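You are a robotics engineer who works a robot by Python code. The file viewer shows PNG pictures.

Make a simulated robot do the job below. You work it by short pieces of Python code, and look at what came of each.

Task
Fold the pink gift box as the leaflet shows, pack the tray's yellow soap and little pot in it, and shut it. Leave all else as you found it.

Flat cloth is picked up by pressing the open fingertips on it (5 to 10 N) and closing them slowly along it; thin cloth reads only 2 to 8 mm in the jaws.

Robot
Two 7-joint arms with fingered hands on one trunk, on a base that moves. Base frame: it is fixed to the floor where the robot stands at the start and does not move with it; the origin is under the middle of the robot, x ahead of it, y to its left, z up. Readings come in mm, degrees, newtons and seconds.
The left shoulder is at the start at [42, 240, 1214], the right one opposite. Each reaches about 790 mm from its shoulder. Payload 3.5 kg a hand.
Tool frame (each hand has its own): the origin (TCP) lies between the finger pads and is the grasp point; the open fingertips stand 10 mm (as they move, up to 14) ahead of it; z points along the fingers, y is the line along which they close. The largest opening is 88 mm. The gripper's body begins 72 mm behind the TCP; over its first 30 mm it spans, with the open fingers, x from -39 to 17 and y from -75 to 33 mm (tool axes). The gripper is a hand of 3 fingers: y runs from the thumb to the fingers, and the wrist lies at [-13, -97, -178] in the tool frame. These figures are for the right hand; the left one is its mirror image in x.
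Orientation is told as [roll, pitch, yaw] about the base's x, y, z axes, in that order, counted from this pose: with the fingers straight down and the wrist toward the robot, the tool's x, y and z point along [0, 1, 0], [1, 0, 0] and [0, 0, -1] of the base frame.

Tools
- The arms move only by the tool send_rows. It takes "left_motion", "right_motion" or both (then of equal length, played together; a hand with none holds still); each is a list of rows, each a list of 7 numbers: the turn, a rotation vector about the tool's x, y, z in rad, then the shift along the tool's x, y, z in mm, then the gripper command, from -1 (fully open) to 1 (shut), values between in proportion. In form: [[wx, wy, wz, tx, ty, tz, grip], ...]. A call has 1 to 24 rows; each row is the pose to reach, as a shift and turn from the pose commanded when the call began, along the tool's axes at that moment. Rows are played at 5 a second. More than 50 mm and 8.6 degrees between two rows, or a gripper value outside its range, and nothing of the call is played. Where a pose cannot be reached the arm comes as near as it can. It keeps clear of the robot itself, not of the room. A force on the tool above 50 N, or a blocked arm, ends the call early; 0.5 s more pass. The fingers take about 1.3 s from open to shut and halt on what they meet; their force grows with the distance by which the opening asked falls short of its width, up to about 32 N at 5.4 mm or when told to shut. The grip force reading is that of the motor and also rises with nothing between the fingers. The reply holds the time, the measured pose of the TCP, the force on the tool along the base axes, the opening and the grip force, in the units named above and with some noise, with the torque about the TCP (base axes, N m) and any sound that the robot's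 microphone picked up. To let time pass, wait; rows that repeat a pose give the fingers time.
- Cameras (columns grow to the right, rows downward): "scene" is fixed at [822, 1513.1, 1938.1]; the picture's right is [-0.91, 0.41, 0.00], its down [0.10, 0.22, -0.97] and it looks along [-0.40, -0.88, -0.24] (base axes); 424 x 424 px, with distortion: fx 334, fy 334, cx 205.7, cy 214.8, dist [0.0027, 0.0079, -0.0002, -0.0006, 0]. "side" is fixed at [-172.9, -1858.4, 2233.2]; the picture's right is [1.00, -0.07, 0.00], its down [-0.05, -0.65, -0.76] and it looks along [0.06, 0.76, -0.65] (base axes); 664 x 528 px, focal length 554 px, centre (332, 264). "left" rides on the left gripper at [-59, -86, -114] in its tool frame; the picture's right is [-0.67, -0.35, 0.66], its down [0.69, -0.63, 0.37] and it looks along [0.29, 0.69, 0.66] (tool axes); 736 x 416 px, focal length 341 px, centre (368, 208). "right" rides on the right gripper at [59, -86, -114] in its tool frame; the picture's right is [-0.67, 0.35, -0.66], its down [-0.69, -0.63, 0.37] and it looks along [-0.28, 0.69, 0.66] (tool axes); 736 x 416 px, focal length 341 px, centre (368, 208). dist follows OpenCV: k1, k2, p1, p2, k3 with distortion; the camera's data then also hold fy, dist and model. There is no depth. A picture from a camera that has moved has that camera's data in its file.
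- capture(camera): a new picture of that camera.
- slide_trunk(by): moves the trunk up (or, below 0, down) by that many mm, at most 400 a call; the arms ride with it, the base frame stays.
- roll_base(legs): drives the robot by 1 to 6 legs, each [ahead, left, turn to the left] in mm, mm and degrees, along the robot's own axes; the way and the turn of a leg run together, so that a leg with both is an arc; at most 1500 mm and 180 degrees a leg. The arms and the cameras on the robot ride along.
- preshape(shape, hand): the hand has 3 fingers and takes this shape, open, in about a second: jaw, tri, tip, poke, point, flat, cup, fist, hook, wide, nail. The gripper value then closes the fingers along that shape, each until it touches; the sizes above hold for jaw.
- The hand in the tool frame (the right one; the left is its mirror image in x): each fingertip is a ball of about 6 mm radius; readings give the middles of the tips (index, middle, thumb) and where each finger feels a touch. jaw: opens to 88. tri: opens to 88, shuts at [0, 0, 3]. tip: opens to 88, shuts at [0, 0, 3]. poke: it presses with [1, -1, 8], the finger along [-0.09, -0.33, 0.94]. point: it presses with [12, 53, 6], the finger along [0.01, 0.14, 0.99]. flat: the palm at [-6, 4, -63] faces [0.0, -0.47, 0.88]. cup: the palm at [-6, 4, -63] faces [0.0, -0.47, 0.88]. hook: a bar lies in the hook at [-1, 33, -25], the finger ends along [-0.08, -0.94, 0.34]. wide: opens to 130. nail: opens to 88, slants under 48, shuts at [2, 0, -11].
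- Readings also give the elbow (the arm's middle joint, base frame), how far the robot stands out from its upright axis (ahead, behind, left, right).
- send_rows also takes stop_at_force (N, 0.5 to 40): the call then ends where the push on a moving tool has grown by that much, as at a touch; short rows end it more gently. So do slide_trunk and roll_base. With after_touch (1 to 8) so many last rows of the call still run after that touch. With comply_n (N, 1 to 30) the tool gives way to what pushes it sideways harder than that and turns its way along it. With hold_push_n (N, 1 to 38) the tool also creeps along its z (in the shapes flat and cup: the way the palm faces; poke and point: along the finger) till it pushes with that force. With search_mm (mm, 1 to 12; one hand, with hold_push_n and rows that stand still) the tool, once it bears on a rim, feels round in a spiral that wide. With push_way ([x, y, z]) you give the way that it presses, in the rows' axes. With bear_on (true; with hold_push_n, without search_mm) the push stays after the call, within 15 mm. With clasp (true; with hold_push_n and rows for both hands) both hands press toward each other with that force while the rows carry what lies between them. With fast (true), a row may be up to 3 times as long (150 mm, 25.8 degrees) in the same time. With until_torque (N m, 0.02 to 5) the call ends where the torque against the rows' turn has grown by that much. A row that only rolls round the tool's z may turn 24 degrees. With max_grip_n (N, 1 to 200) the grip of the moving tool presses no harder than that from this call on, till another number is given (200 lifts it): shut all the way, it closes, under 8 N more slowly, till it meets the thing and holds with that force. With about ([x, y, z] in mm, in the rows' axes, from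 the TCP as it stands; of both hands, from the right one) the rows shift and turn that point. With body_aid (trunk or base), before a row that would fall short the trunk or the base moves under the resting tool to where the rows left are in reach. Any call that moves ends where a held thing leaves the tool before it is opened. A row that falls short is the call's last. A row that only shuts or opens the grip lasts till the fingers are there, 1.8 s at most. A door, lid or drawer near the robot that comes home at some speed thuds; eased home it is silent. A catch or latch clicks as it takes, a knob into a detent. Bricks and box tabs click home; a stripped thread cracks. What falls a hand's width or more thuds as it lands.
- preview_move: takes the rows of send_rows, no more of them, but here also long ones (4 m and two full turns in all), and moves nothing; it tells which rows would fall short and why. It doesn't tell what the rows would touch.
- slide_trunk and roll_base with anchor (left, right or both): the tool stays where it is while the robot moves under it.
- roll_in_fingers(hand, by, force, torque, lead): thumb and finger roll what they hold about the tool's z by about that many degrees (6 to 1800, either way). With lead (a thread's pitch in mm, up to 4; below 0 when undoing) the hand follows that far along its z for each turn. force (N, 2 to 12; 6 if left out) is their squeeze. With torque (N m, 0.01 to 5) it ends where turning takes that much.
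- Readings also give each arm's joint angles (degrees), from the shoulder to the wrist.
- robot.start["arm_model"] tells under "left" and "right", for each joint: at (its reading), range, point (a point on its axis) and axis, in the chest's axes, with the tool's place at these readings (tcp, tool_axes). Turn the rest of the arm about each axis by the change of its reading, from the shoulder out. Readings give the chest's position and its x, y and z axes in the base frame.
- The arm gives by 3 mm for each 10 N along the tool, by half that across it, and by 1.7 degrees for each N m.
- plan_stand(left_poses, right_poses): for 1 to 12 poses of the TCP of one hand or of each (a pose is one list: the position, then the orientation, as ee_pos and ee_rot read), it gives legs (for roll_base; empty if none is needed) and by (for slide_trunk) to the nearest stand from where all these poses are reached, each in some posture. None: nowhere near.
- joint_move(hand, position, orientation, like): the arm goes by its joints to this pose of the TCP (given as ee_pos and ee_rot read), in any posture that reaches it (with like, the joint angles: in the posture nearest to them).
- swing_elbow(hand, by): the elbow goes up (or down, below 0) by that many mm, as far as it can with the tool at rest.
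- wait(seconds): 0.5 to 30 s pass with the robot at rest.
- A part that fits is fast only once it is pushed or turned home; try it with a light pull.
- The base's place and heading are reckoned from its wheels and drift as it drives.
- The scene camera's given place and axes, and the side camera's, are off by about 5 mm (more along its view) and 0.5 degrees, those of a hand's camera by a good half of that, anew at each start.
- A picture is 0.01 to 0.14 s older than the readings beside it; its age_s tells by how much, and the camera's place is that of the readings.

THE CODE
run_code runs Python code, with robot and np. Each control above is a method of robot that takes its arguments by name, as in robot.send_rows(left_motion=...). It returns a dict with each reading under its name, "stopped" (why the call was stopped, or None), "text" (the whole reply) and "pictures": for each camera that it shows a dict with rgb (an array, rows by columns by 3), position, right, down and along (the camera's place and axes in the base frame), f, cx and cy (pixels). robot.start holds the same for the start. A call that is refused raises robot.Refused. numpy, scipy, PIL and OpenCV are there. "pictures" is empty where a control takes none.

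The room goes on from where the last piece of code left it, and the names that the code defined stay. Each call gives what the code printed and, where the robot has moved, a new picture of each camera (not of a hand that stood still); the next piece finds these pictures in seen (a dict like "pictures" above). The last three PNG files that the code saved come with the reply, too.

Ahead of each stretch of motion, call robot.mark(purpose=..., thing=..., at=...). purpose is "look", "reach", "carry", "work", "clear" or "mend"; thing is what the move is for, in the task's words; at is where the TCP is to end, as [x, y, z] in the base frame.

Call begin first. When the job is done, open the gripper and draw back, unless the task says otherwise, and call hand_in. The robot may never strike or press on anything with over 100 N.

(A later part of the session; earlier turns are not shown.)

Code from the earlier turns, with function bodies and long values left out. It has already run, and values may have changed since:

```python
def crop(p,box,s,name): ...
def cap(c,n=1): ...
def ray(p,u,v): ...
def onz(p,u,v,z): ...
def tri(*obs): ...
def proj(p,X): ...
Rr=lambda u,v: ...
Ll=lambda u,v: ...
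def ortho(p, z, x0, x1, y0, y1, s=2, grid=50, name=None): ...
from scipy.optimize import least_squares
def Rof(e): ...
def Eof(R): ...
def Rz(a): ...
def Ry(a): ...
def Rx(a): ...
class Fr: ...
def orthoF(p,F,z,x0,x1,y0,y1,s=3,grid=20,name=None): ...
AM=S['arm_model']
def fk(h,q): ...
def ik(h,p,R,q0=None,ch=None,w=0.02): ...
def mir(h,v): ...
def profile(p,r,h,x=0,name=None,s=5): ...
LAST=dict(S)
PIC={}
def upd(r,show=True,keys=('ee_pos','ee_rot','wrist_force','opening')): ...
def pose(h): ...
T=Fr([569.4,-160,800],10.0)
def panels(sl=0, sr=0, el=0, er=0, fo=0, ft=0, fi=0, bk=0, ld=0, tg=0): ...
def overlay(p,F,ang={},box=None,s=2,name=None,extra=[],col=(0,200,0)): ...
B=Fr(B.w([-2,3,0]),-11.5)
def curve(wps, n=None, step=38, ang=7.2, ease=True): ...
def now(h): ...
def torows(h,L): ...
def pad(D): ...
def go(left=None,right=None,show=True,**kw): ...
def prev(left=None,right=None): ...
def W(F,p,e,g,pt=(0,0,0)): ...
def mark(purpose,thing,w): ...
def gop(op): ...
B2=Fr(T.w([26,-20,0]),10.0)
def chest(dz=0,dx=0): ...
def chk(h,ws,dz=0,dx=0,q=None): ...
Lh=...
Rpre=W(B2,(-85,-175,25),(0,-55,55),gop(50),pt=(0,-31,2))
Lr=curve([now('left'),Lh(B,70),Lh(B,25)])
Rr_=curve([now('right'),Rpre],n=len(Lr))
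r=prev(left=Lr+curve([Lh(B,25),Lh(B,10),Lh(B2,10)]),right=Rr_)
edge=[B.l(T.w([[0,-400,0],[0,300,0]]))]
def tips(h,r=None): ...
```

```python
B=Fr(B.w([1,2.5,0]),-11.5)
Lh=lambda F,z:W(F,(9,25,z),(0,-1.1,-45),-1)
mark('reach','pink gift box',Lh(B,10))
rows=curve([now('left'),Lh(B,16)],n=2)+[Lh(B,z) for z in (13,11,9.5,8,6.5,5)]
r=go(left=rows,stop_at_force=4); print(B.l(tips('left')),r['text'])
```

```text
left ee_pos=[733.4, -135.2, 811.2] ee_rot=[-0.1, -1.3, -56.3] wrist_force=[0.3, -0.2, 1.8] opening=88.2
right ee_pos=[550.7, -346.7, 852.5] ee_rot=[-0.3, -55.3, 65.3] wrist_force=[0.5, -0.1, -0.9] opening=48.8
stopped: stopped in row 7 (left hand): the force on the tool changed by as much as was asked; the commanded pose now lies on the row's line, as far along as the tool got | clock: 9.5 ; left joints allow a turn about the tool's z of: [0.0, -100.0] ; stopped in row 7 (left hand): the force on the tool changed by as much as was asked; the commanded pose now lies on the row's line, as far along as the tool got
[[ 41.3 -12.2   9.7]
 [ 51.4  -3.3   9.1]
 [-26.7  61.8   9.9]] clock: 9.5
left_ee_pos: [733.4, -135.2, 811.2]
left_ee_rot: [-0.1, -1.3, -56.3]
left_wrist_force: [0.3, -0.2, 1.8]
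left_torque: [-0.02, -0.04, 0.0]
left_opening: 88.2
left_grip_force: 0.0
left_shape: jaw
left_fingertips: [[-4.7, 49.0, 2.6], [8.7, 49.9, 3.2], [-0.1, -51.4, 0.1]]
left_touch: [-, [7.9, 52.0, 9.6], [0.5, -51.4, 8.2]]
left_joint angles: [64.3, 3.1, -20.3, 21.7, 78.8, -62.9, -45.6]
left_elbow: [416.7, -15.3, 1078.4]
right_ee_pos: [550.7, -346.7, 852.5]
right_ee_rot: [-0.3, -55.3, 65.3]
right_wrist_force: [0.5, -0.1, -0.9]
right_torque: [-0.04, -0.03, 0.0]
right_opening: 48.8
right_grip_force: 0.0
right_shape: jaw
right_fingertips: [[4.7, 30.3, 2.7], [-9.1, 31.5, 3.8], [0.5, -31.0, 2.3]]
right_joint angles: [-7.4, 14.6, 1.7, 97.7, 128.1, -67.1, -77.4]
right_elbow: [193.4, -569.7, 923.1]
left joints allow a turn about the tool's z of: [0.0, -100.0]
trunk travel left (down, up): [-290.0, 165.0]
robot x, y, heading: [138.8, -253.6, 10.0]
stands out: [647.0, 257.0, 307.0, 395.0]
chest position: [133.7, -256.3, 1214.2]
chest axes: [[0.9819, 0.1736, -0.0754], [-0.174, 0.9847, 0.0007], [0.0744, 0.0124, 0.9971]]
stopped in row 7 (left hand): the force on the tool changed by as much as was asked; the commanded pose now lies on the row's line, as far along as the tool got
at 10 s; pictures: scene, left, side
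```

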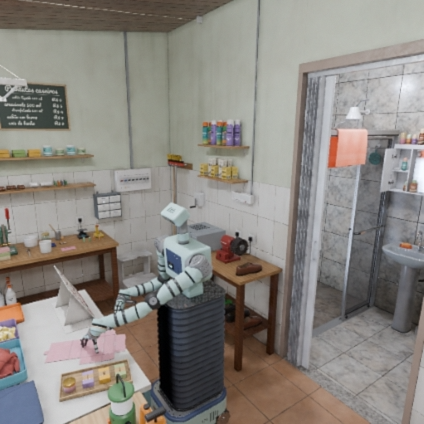

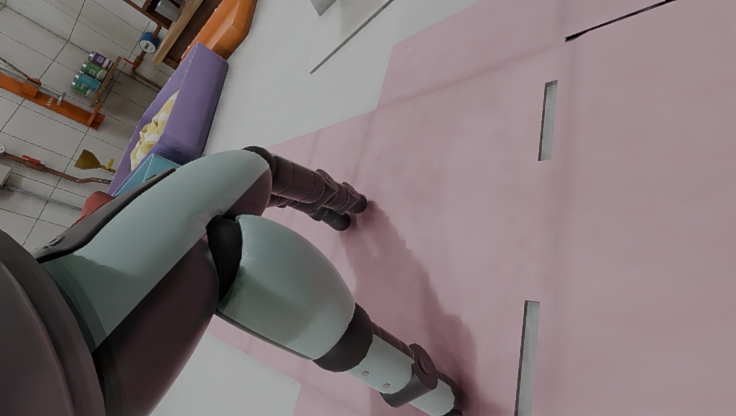

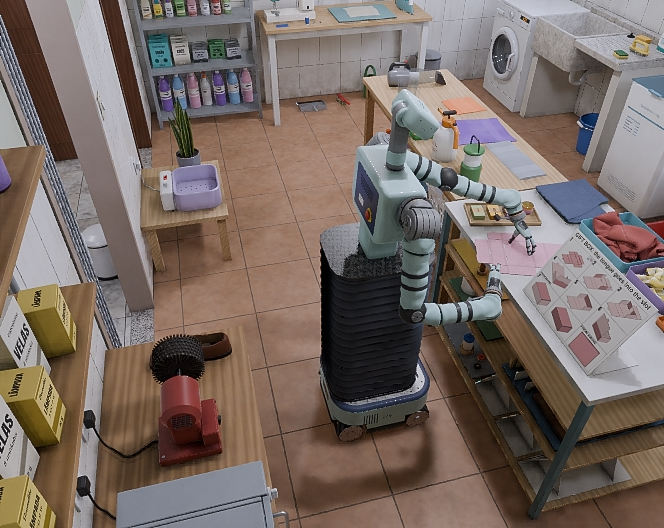

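```python
p,R=pose('left'); rel=B.l(p); Rrel=B.R.T@R
end=(B2.w(rel),B2.R@Rrel,-1)
mark('work','pink gift box',end)
rows=curve([now('left'),end],step=14,ang=3)
rows=[now('left')]*2+rows
r=go(left=rows,hold_push_n=4); print(len(rows),B2.l(tips('left')),LAST['left_touch'],LAST['left_fingertips'])
```

```text
left ee_pos=[602.9, -148.6, 811.5] ee_rot=[0.2, -1.4, -34.7] wrist_force=[0.9, 1.1, 7.2] opening=80.0
right ee_pos=[550.6, -346.4, 852.6] ee_rot=[-0.4, -55.2, 65.4] wrist_force=[-0.4, -0.2, -0.3] opening=48.8
stopped: None | clock: 12.6 ; left joints allow a turn about the tool's z of: [100.0, -40.0]
13 [[ 40.5 -12.4  10.1]
 [ 51.1  -3.3   9.2]
 [-25.1  58.2   9. ]] [None, [8.7, 52.0, 9.7], [-2.9, -52.0, 6.4]] [[-4.7, 49.0, 2.6], [9.2, 50.1, 3.6], [-0.7, -47.3, 1.3]]
at 13 s; pictures: scene, left, side
```

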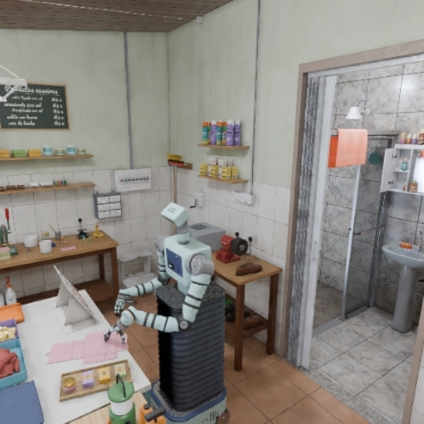

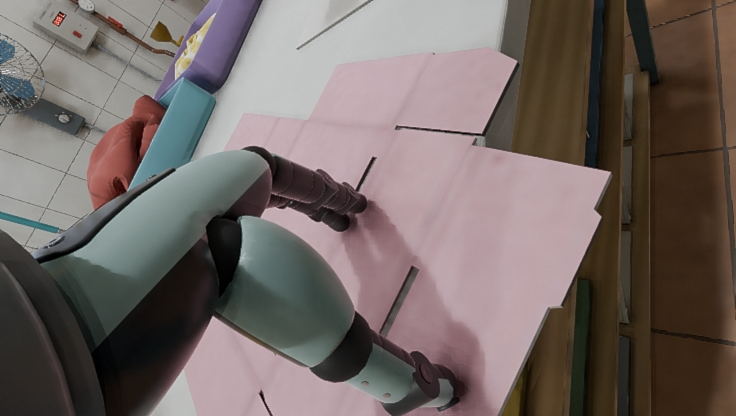

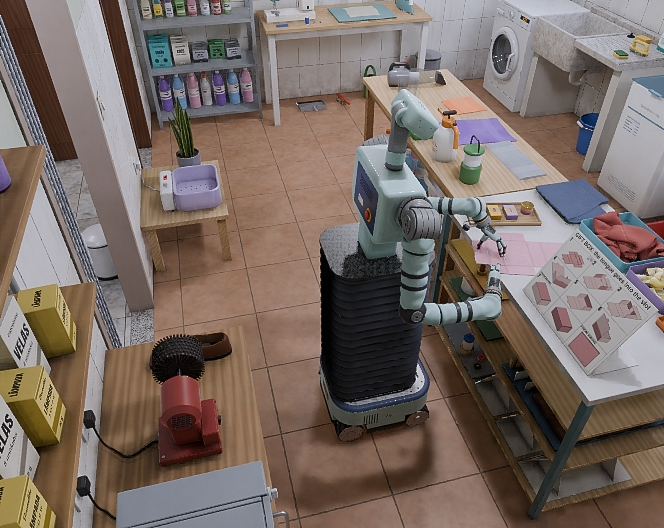

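```python
pl=seen['left']; pr=cap('right')
def fitflat(obs,F0,z=2.5):
    # obs: (pic,u,v,(bu,bv))
    Wp=np.array([onz(p,u,v,800+z)[:2] for p,u,v,_ in obs]); Q=np.array([o[3] for o in obs],float)
    f=lambda x:((Q@Rz(x[2])[:2,:2].T+x[:2])-Wp).ravel()
    r=least_squares(f,[*F0.o[:2],F0.yaw]); print('fit',r.x,'res',r.fun.reshape(-1,2).round(1).tolist()); return Fr([*r.x[:2],800.5],r.x[2])
B=fitflat([(pl,337,65,(53,-135)),(pl,517,60,(-113,-123)),(pl,484,134,(-113,-85)),(pl,611,171,(-167,-75.5)),(pl,396,127,(-53,-83.5)),(pl,243,114,(220,-81.5)),(pl,415,266,(-112.5,-17.5))][:6],B)
print(T.l(B.o),B.yaw-10, B.l(tips('left')))
edge=[B.l(T.w([[0,-400,0],[0,300,0]]))]
overlay(pl,B,s=1.8,name='a.png',extra=edge)
overlay(pr,B,box=(80,90,480,416),s=3,name='b.png',extra=edge);
```

```text
fit [ 707.  -154.8   -8.1] res [[-1.8, 0.6], [0.5, 0.3], [1.8, -0.9], [1.5, -0.5], [2.0, -0.1], [-4.2, 0.6]]
[136.4 -18.8   0.5] -18.087328435487652 [[ -62.2  -34.6    9.6]
 [ -55.   -22.7    8.7]
 [-146.5   12.1    8.5]]
at 15 s; pictures: a.png, b.png
```

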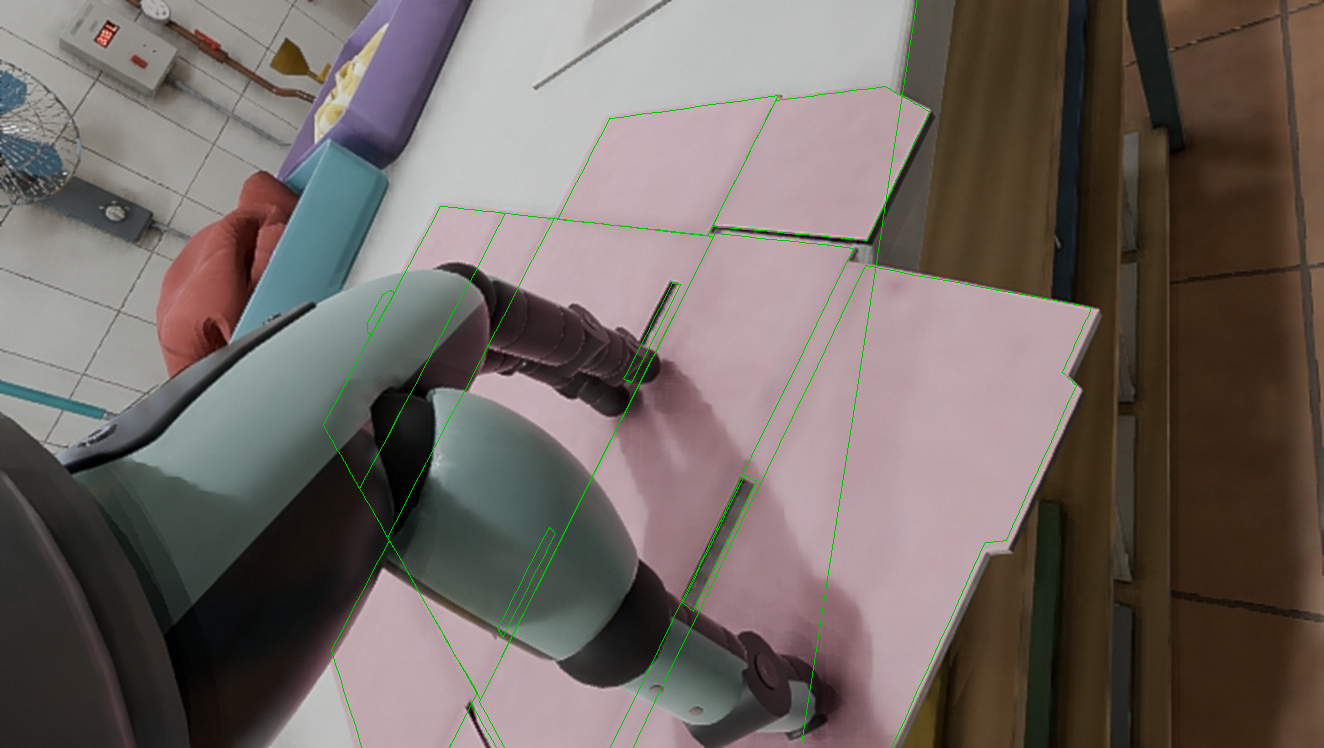

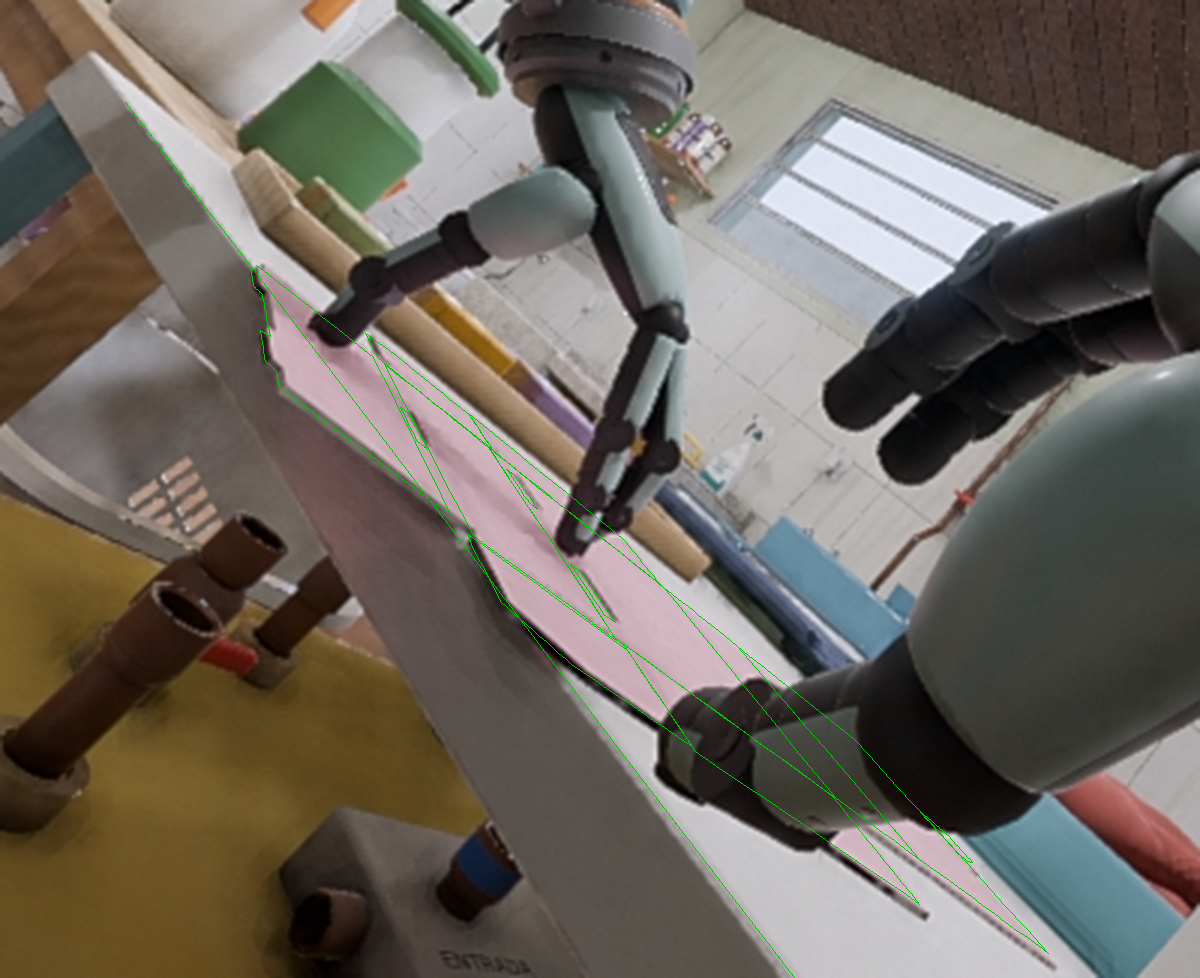

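```python
T=Fr([*T.o[:2],800.5],10.0); B2=Fr(T.w([26,-20,0]),10.0)
Lh=lambda F,z:W(F,(9,25,z),(0,-1.1,-45),-1)
pin=lambda F,back,g,dz=0:W(F,(-152,-52,1+dz),(0,-90,50),g,pt=(0,0,3+back))
Rr_=curve([now('right'),pin(B,55,gop(44)),pin(B,0,gop(36))])
Lr=curve([now('left'),Lh(B2,28)],n=3)
chk('right',[pin(B,55,0),pin(B,0,0),pin(B2,0,0)])
r=prev(left=Lr,right=Rr_+curve([pin(B,0,1),pin(B2,0,1)]))
if 'short' not in r['text']:
    mark('reach','pink gift box',pin(B,0,0)); go(left=Lr,right=Rr_); print(B.l(tips('right')),T.l(tips('right')))
```

```text
r err 0.0 [   0.  -20.   18.   52.  162. -106. -124.] elbow [-401. -165.  125.] wr [-218. -156.  -96.]
r err 0.0 [  13.  -20.   23.   38.  162. -106. -130.] elbow [-343. -165.  131.] wr [-171. -127.  -96.]
r err 0.0 [  -5.  -13.   15.   59.  162. -117. -101.] elbow [-425. -197.  116.] wr [-232. -219.  -96.]
preview 13 rows: right hand would fall short: row 6, 7, 8, 9, 10, 11, 12, 13 (row 6: the arm would meet the robot's body; short by 16.0 mm and 5.0 degrees; another posture of the arm reaches the last pose; with body_aid the robot looks for a place from which the rows are in reach)
left fingertips at the last pose, as now bent (base frame): [[640.0, -181.0, 824.0], [649.0, -170.0, 823.0], [565.0, -123.0, 823.0]]
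right fingertips at the last pose, as now bent (base frame): [[452.0, -251.0, 833.0], [464.0, -258.0, 833.0], [456.0, -255.0, 771.0]]
at 17 s; pictures: scene, side
```

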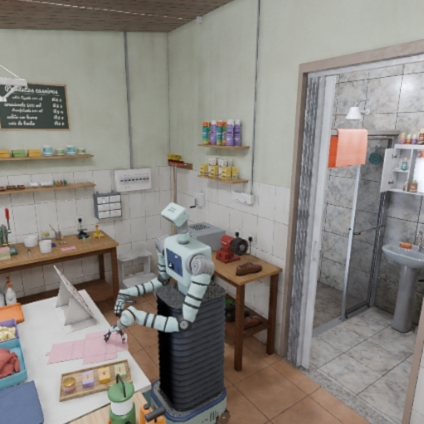

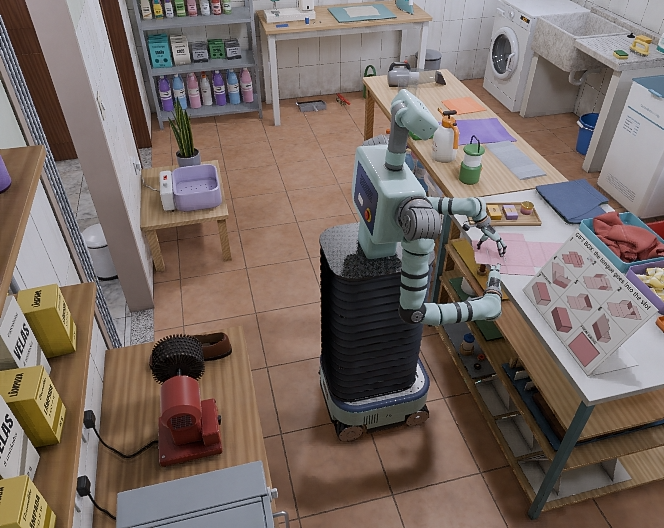

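```python
def pv(left=None,right=None):
    D,n=pad({h:list(v) for h,v in(('left',left),('right',right)) if v})
    idx=np.unique(np.linspace(0,n-1,min(n,24)).round().astype(int))
    r=robot.preview_move(**{h+'_motion':torows(h,[v[i] for i in idx]) for h,v in D.items()})
    return f'{len(idx)} rows: '+' | '.join(l[:170] for l in r['text'].split('\n') if 'fingertips' not in l)
for pit,yw in ((-90,70),(-90,80),(-80,65),(-80,78),(-75,70),(-85,72)):
    pin=lambda F,back,g,dz=0:W(F,(-152,-55,1+dz),(0,pit,yw),g,pt=(0,0,3+back))
    Rr_=curve([now('right'),pin(B,45,gop(44)),pin(B,0,gop(36))])
    print(pit,yw,pv(right=Rr_+curve([pin(B,0,1),pin(B2,0,1)])),len(Rr_))
```

```text
-90 70 12 rows: right hand would fall short: row 8 (row 8: the arm would meet the robot's body; short by 18.0 mm and 0.0 degrees; another posture of the arm reaches the last pose; with b 8
-90 80 12 rows: right hand would fall short: row 12 (row 12: joint 5 at its end (1 is at the shoulder); short by 12.0 mm and 2.0 degrees; another posture of the arm reaches the last pose 8
-80 65 10 rows: every row is in reach 6
-80 78 10 rows: every row is in reach 6
-75 70 10 rows: every row is in reach 6
-85 72 11 rows: every row is in reach 7
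at 19 s; pictures: scene, side
```

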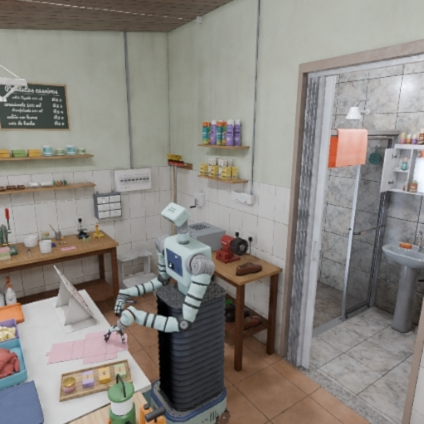

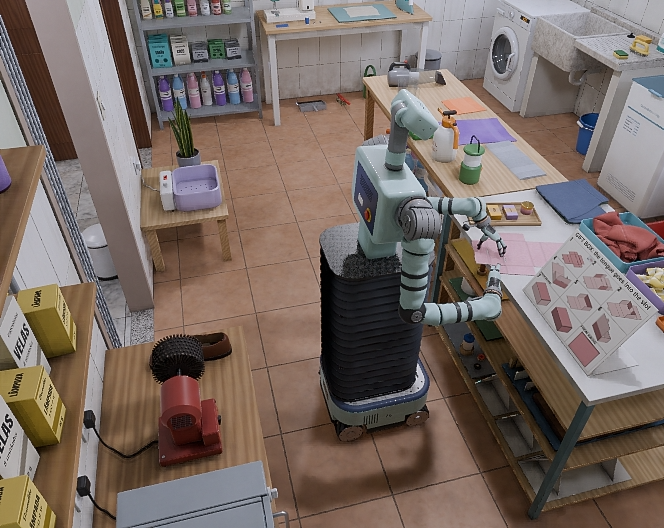

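```python
pin=lambda F,back,g,dz=0:W(F,(-152,-55,1+dz),(0,-85,72),g,pt=(0,0,3+back))
Rr_=curve([now('right'),pin(B,50,gop(44),3),pin(B,0,gop(32))])
Lr=curve([now('left'),Lh(B2,26)],n=3)
s=pv(left=Lr,right=Rr_); print(s)
if 'short' not in s:
    mark('mend','pink gift box',pin(B,0,0)); go(left=Lr,right=Rr_); print(B.l(tips('right')),T.l(tips('right')))
```

```text
7 rows: every row is in reach
left ee_pos=[603.0, -147.8, 822.1] ee_rot=[0.0, -1.2, -34.8] wrist_force=[0.4, -0.4, 0.0] opening=86.2
right ee_pos=[547.7, -192.0, 800.6] ee_rot=[2.5, -85.1, 61.2] wrist_force=[0.2, -0.5, 0.1] opening=31.5
stopped: None | clock: 23.9 ; left joints allow a turn about the tool's z of: [110.0, -50.0] ; right joints allow a turn about the tool's z of: [10.0, -120.0]
[[-156.   -53.2   22.5]
 [-141.9  -57.9   21.8]
 [-152.5  -59.3  -22.6]] [[-28.4 -20.9  22.5]
 [-16.4 -29.8  21.8]
 [-26.9 -27.8 -22.6]]
at 24 s; pictures: scene, right, left, side
```

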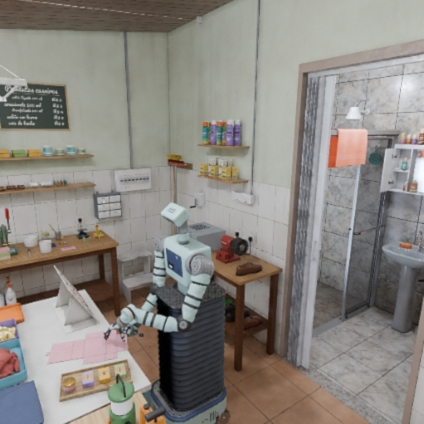

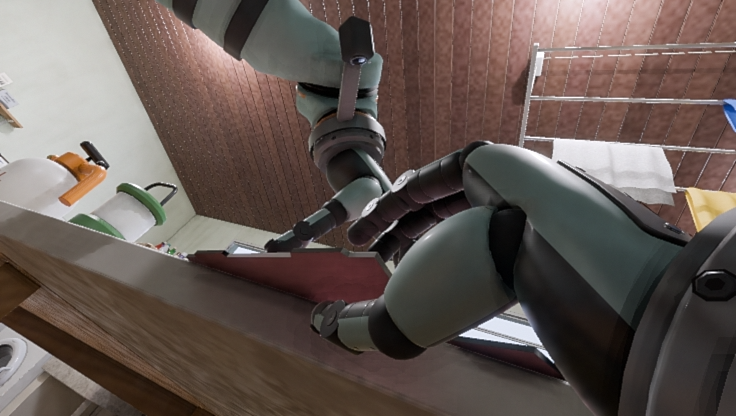

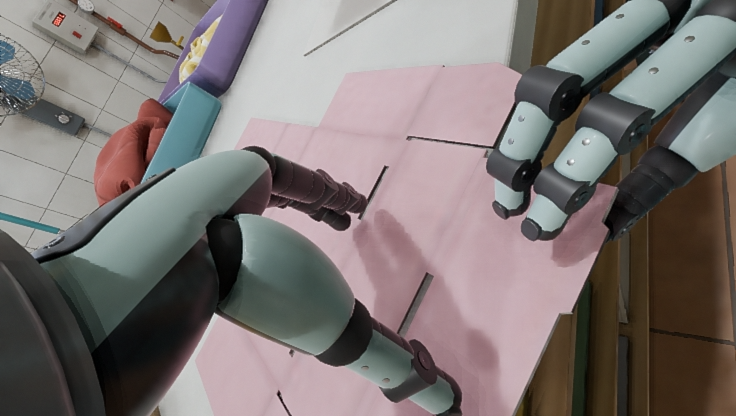

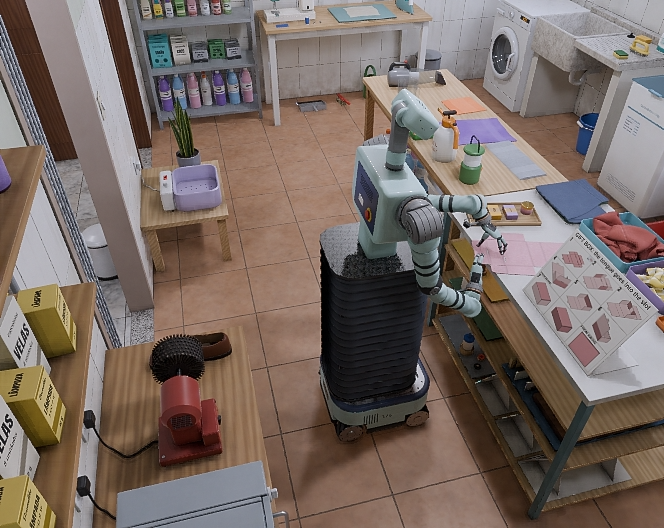

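```python
mark('work','pink gift box',pin(B2,0,1,1))
r=go(right=[pin(B,0,0.7,1),pin(B,0,1,1),pin(B,0,1,1),pin(B,0,1,1)],max_grip_n=14); print(LAST.get('right_touch'),LAST['right_grip_force'],B.l(tips('right')))
if LAST['right_opening']<8:
    p,R=pose('right'); end=(B2.w(B.l(p)),B2.R@B.R.T@R,1)
    r=go(right=curve([now('right'),end],step=16,ang=3)); print(LAST.get('right_touch'),B2.l(tips('right')))
```

```text
left ee_pos=[602.9, -147.9, 822.2] ee_rot=[0.0, -1.2, -34.8] wrist_force=[0.1, -0.2, 0.9] opening=86.2
right ee_pos=[546.2, -190.4, 804.7] ee_rot=[-2.7, -85.1, 67.0] wrist_force=[-0.1, 0.8, 0.5] opening=0.1
stopped: None | clock: 26.2 ; right joints allow a turn about the tool's z of: [10.0, -120.0]
[[4.2, 0.1, 3.8], [-9.4, -0.8, 3.1], [-0.2, -3.3, 1.5]] 14.1 [[-156.1  -52.1    7.5]
 [-144.6  -58.4    7.5]
 [-152.6  -56.8   -3.1]]
left ee_pos=[602.9, -148.1, 822.2] ee_rot=[0.0, -1.2, -34.8] wrist_force=[-0.6, -0.5, 0.2] opening=86.2
right ee_pos=[456.5, -257.8, 804.3] ee_rot=[-0.2, -85.1, 82.4] wrist_force=[0.3, 0.4, 0.6] opening=0.1
stopped: None | clock: 28.9 ; right joints allow a turn about the tool's z of: [100.0, -110.0]
[[6.1, 0.1, 4.0], [-9.3, 0.5, 2.8], [-0.1, -2.6, 1.0]] [[-159.1  -50.7    6.1]
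 [-144.8  -57.7    7.9]
 [-153.2  -54.8   -3.7]]
at 29 s; pictures: scene, right, side
```

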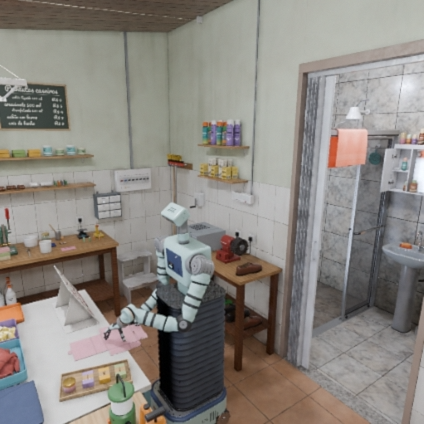

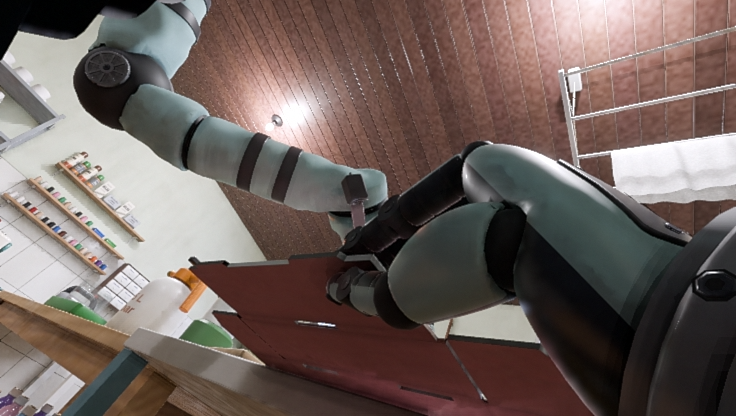

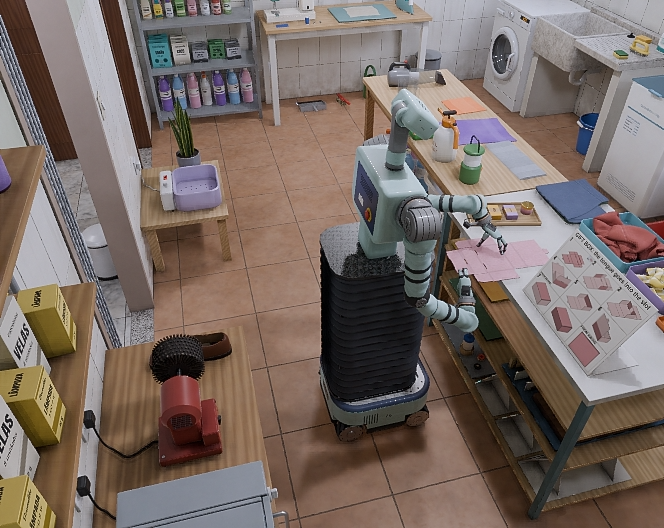

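```python
pl=cap('left'); edge=[B2.l(T.w([[0,-400,0],[0,300,0]]))]
overlay(pl,B2,s=1.8,name='a.png',extra=edge)
overlay(seen['right'],B2,box=(120,200,620,416),s=2.6,name='b.png',extra=edge)
overlay(seen['side'],B2,box=(420,200,580,340),s=7,name='c.png',extra=edge);
```

```text
at 29 s; pictures: a.png, b.png, c.png
```

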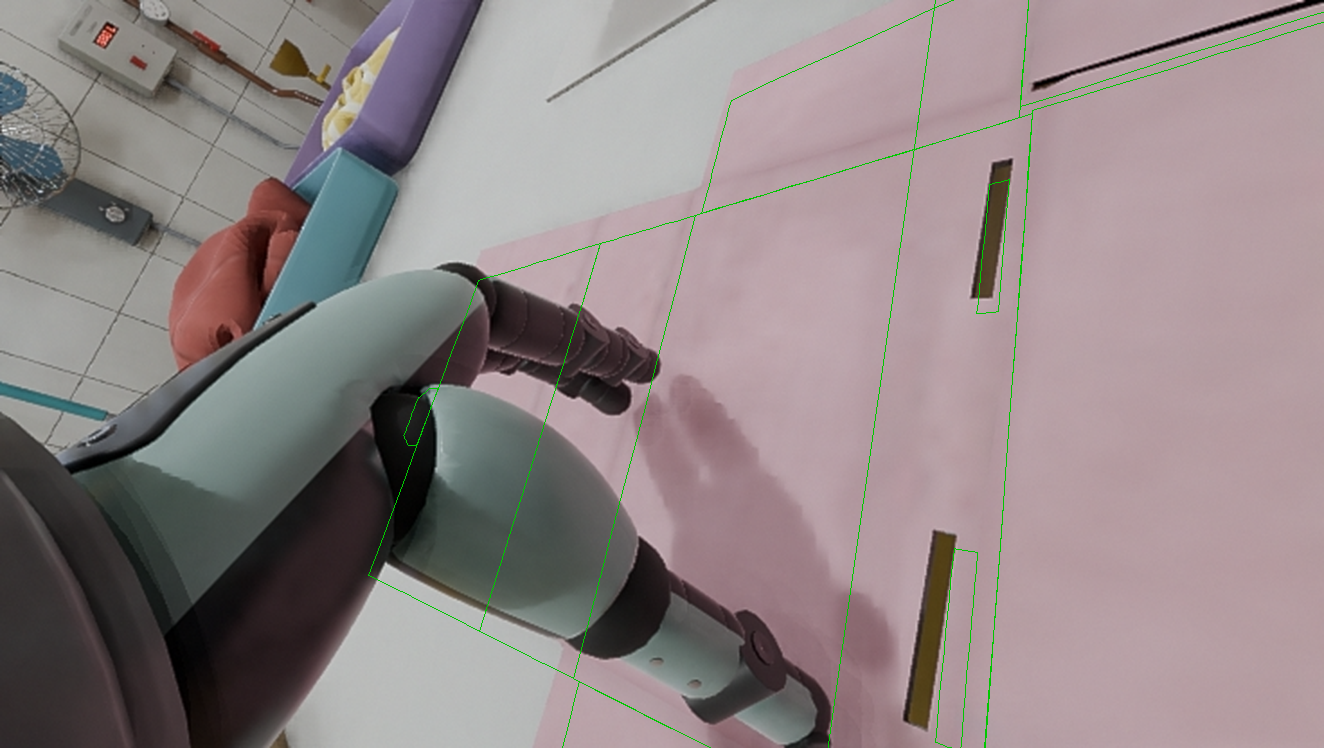

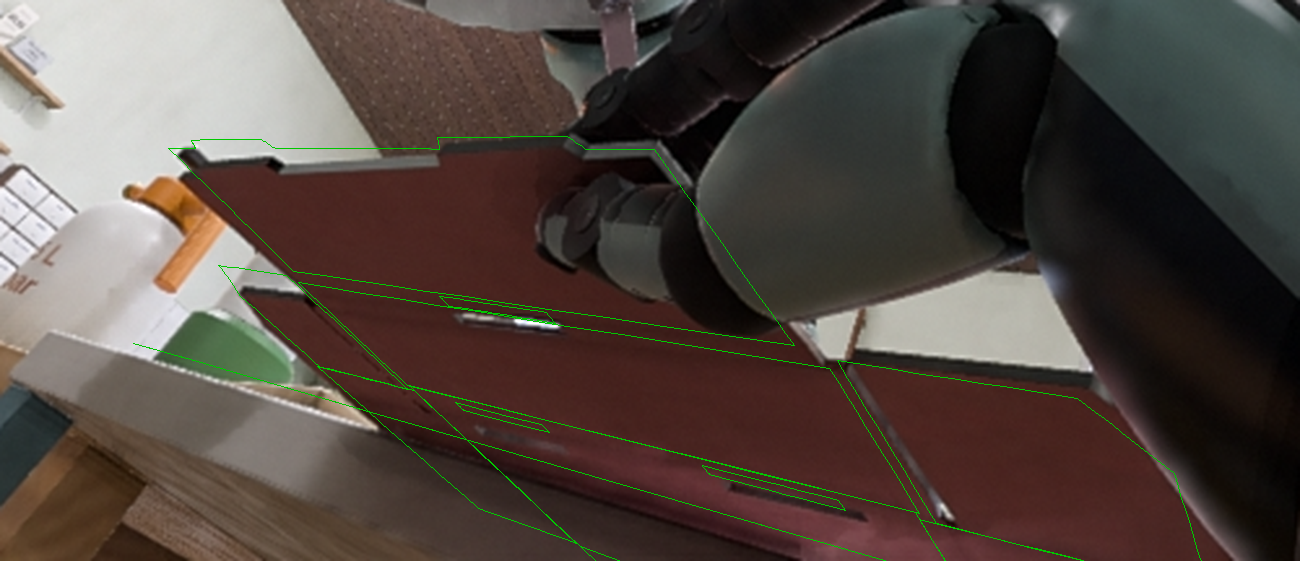

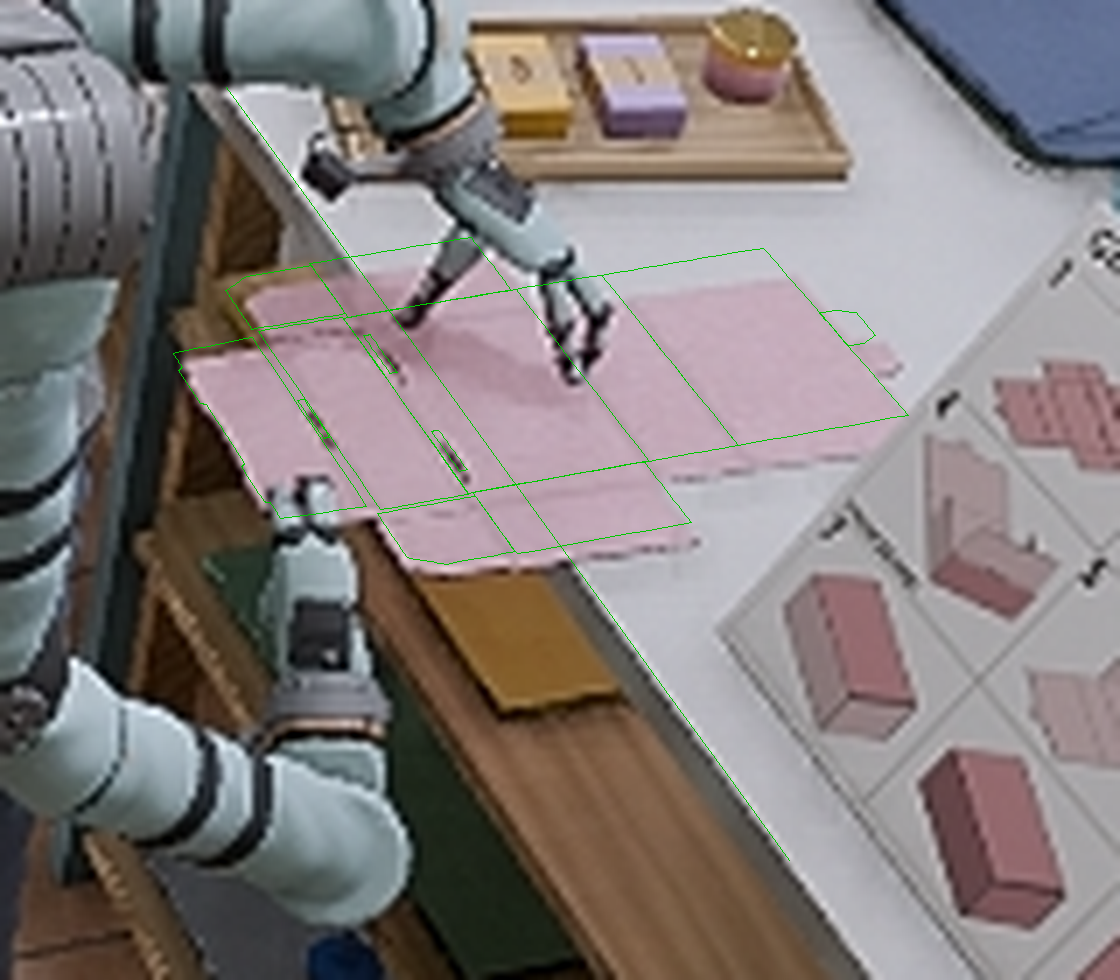

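```python
k=1/1.8
B=fitflat([(pl,733*k,72*k,(53.5,-135)),(pl,481*k,251*k,(220,-81.5)),(pl,702*k,187*k,(53.5,-81.5)),(pl,1002*k,161*k,(-50,-63)),(pl,981*k,298*k,(-50,-27)),(pl,945*k,533*k,(-50,27)),(pl,915*k,724*k,(-50,63)),(pl,1033*k,86*k,(-53,-83.5))],B2,z=2.5)
print(T.l(B.o),B.yaw-10)
p,R=pose('right'); Bt=Fr(T.w([25,-21,0]),10.5); end=(Bt.w(B.l(p)),Bt.R@B.R.T@R,1); print(end[0]-p)
mark('work','pink gift box',end)
go(right=curve([now('right'),end],n=3))
pl=cap('left'); overlay(pl,Bt,s=1.8,name='a.png',extra=[Bt.l(T.w([[0,-400,0],[0,300,0]]))]);
```

```text
fit [ 605.  -182.2    7.1] res [[-4.0, 3.6], [-8.9, 0.4], [-1.3, 1.2], [2.3, 0.5], [2.6, -1.5], [2.8, -2.3], [2.8, -3.3], [3.8, 1.4]]
[ 31.2 -28.    0. ] -2.8524998241215602
[-2.6 -2.7  0. ]
left ee_pos=[602.9, -148.2, 822.3] ee_rot=[0.0, -1.2, -34.8] wrist_force=[-0.1, 0.3, -0.6] opening=86.2
right ee_pos=[453.6, -261.1, 804.6] ee_rot=[-2.3, -85.0, 87.5] wrist_force=[-1.0, 0.5, 0.1] opening=0.1
stopped: None | clock: 29.9 ; right joints allow a turn about the tool's z of: [100.0, -120.0]
at 30 s; pictures: scene, right, side, a.png
```

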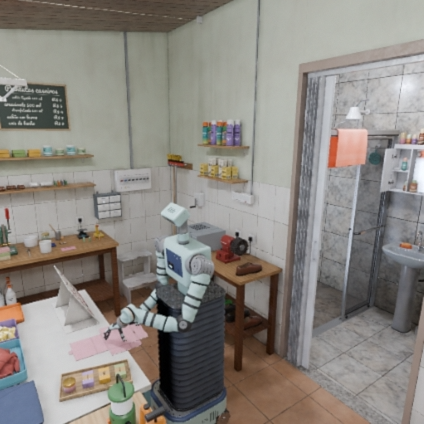

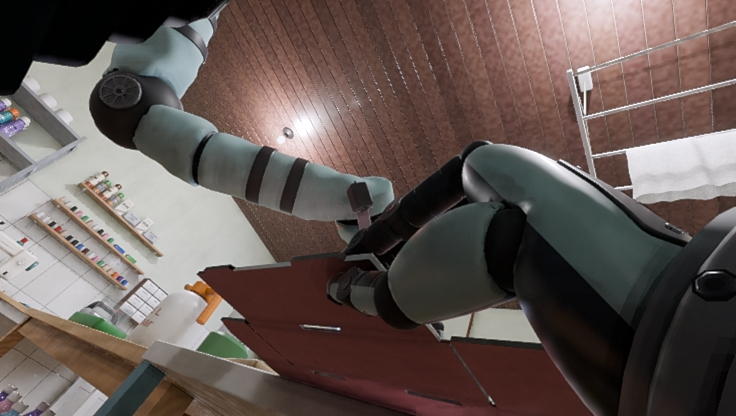

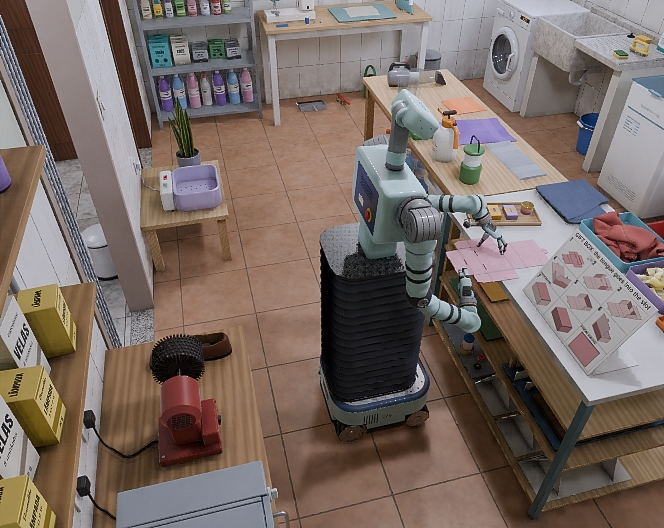

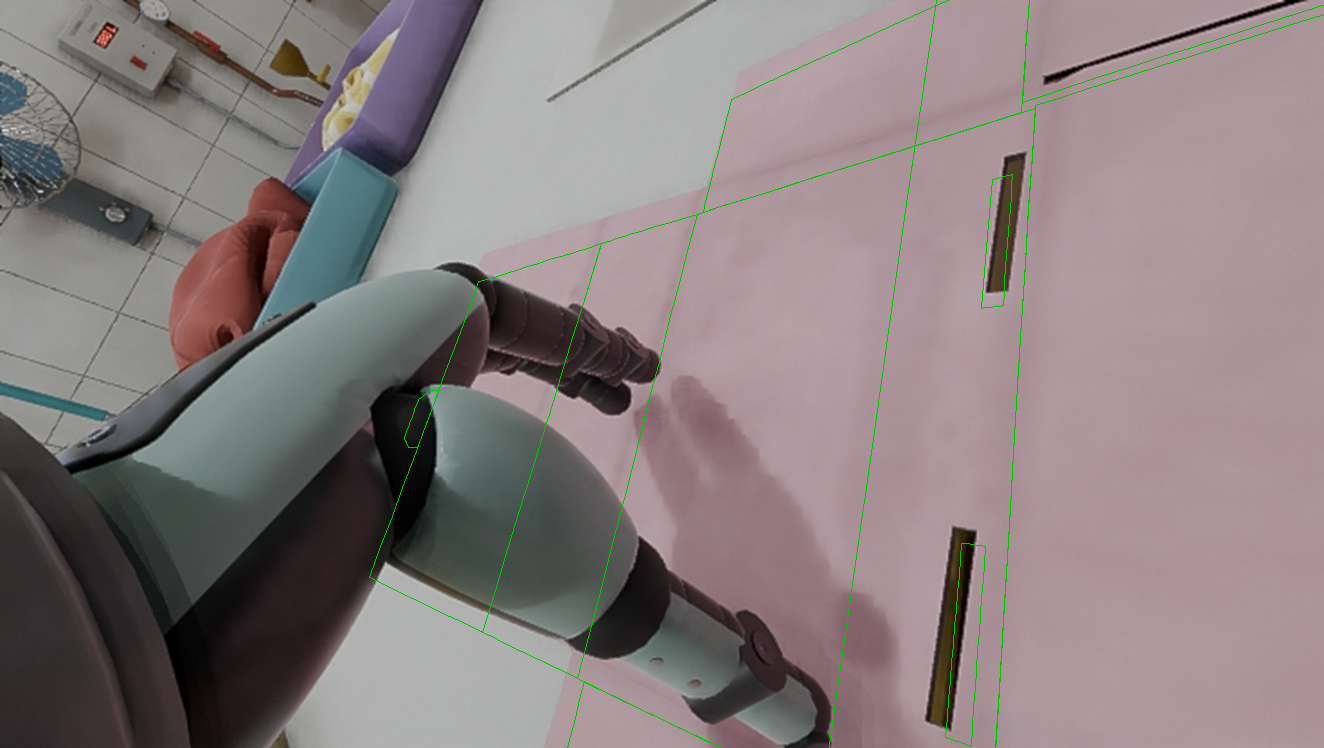

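```python
B=Fr(T.w([29,-25,0]),7.3)
TH=np.array([0.5,-31,2.3]); g50=gop(50)
def th(h,F,p,pit,yw,g=g50,roll=0,pt=None): 
    s=1 if h=='right' else -1
    return W(F,p,(roll*s,pit,yw*s),g,pt=mir(h,TH if pt is None else pt))
p,R=pose('right')
Rr_=[(p,R,0.5),(p,R,0.1)]+curve([(p,R,0.1),th('right',B,(-152,-112,-30),-80,70),th('right',B,(-100,-142,-30),-74,64),th('right',B,(-48,-136,-28),-70,62)],step=30)
pL,RL=pose('left'); Lend=(np.r_[pL[:2]+T.R[:2,:2]@[2,-2],811.8],RL,-1)
Lr=[now('left')]*2+curve([now('left'),Lend],n=4)
s=pv(left=Lr,right=Rr_); print(s)
if 'short' not in s:
    mark('reach','right side wall of the gift box',Rr_[-1]); go(left=Lr,right=Rr_,max_grip_n=200); print(B.l(tips('right')),T.l(tips('right')),B.l(tips('left')),LAST.get('left_touch'),LAST.get('right_touch'))
```

```text
9 rows: every row is in reach
left ee_pos=[603.7, -151.2, 811.9] ee_rot=[0.0, -1.2, -34.8] wrist_force=[0.6, -0.3, -1.1] opening=86.2
right ee_pos=[575.6, -311.8, 803.4] ee_rot=[0.2, -69.9, 69.5] wrist_force=[-0.2, -0.4, -0.4] opening=48.9
stopped: None | clock: 33.8 ; left joints allow a turn about the tool's z of: [100.0, -50.0] ; right joints allow a turn about the tool's z of: [80.0, -150.0]
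[[ -41.6 -113.1   29.4]
 [ -29.6 -119.7   30.4]
 [ -47.4 -136.6  -27.5]] [[ -17.9 -136.    29.4]
 [  -6.2 -143.2   30.4]
 [ -24.8 -159.2  -27.5]] [[ 38.2  -8.4   9.8]
 [ 48.4   0.8   9.2]
 [-31.6  61.4   9.4]] [None, [8.7, 52.0, 9.7], [-2.9, -52.0, 6.4]] [[4.0, 0.4, 2.9], [-9.2, -0.2, 3.1], [-0.9, -3.3, 1.1]]
at 34 s; pictures: scene, right, left, side
```

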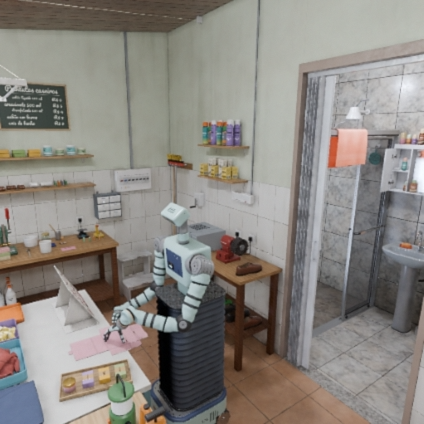

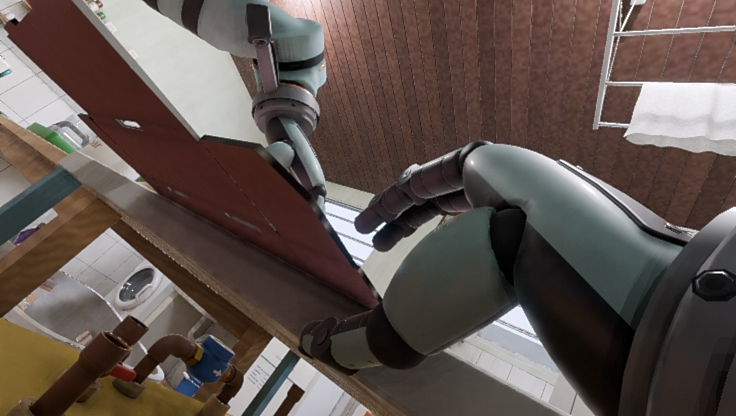

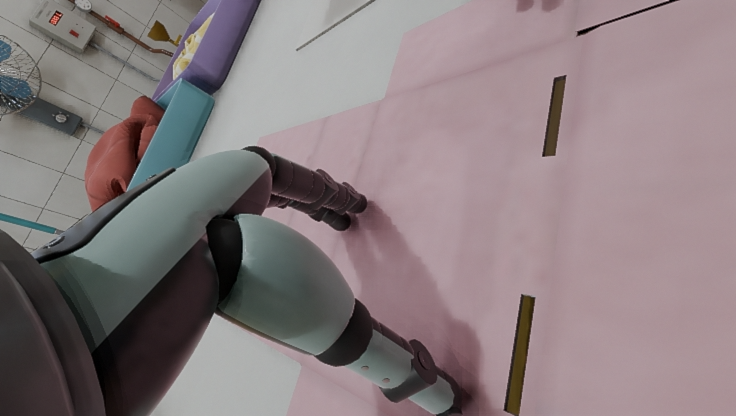

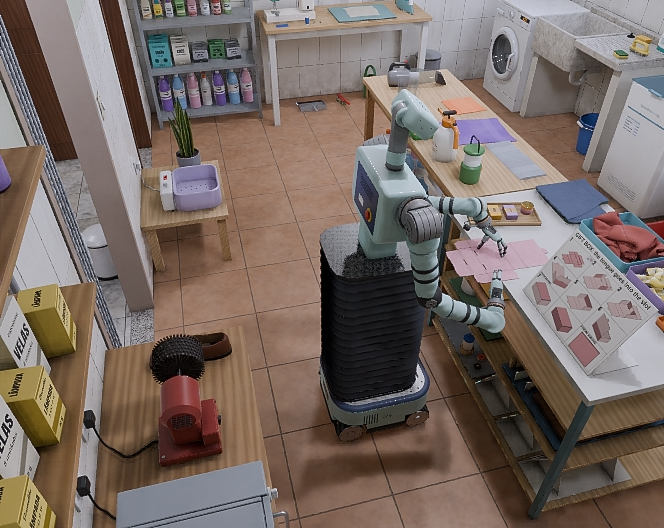

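```python
_upd=upd
def upd(r,show=True):
    for k in('left_touch','right_touch'): LAST.pop(k,None)
    LAST.update({k:v for k,v in r.items() if k!='pictures'}); PIC.update(r.get('pictures') or {})
    if show:
        for h in('left','right'): print(h,'tcpB',B.l(r[h+'_ee_pos']),'F',np.array(r[h+'_wrist_force'])@B.R,'op',r[h+'_opening'],'touch',r.get(h+'_touch'))
        ex=[l for l in r['text'].split('\n') if not any(l.startswith(s) for s in('left_','right_','trunk travel','robot x','stands out','chest ','left joints','right joints'))]
        print(' ; '.join(ex))
    return r
mark('work','pink gift box',now('left'))
go(left=[now('left')]*3,hold_push_n=6,bear_on=True)
pl=PIC['left']
edge=lambda F:[F.l(T.w([[0,-400,0],[0,300,0]]))]
overlay(pl,B,s=1.8,name='a.png',extra=edge(B))
overlay(cap('right'),B,box=(0,0,480,416),s=2.4,name='b.png',extra=edge(B));
```

```text
left tcpB [ 6.5 27.8 10.7] F [-0.8  0.6  6.4] op 85.6 touch [None, [7.8, 51.9, 9.6], [-1.2, -50.0, 7.0]]
right tcpB [ -43.6 -127.6    2.9] F [-0.2 -0.5 -0.1] op 48.9 touch None
clock: 34.9
Traceback (most recent call last):
  File "code25", line 13, in <module>
    pl=PIC['left']
       ~~~^^^^^^^^
KeyError: 'left'
at 35 s; pictures: scene, side
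```

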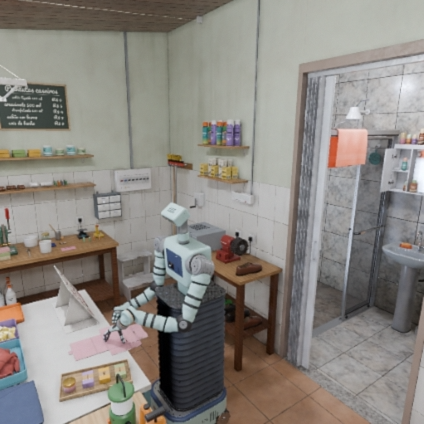

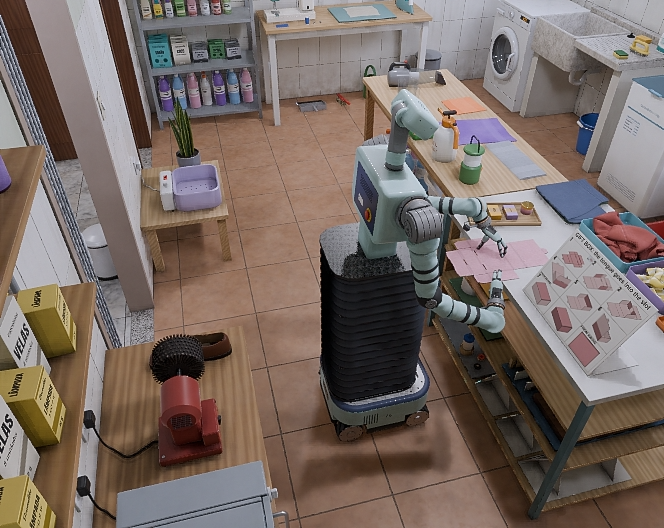

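```python
pl=cap('left'); pr=cap('right')
edge=lambda F:[F.l(T.w([[0,-400,0],[0,300,0]]))]
overlay(pl,B,s=1.8,name='a.png',extra=edge(B))
overlay(pr,B,box=(0,0,480,416),s=2.4,name='b.png',extra=edge(B));
```

```text
at 35 s; pictures: a.png, b.png
```

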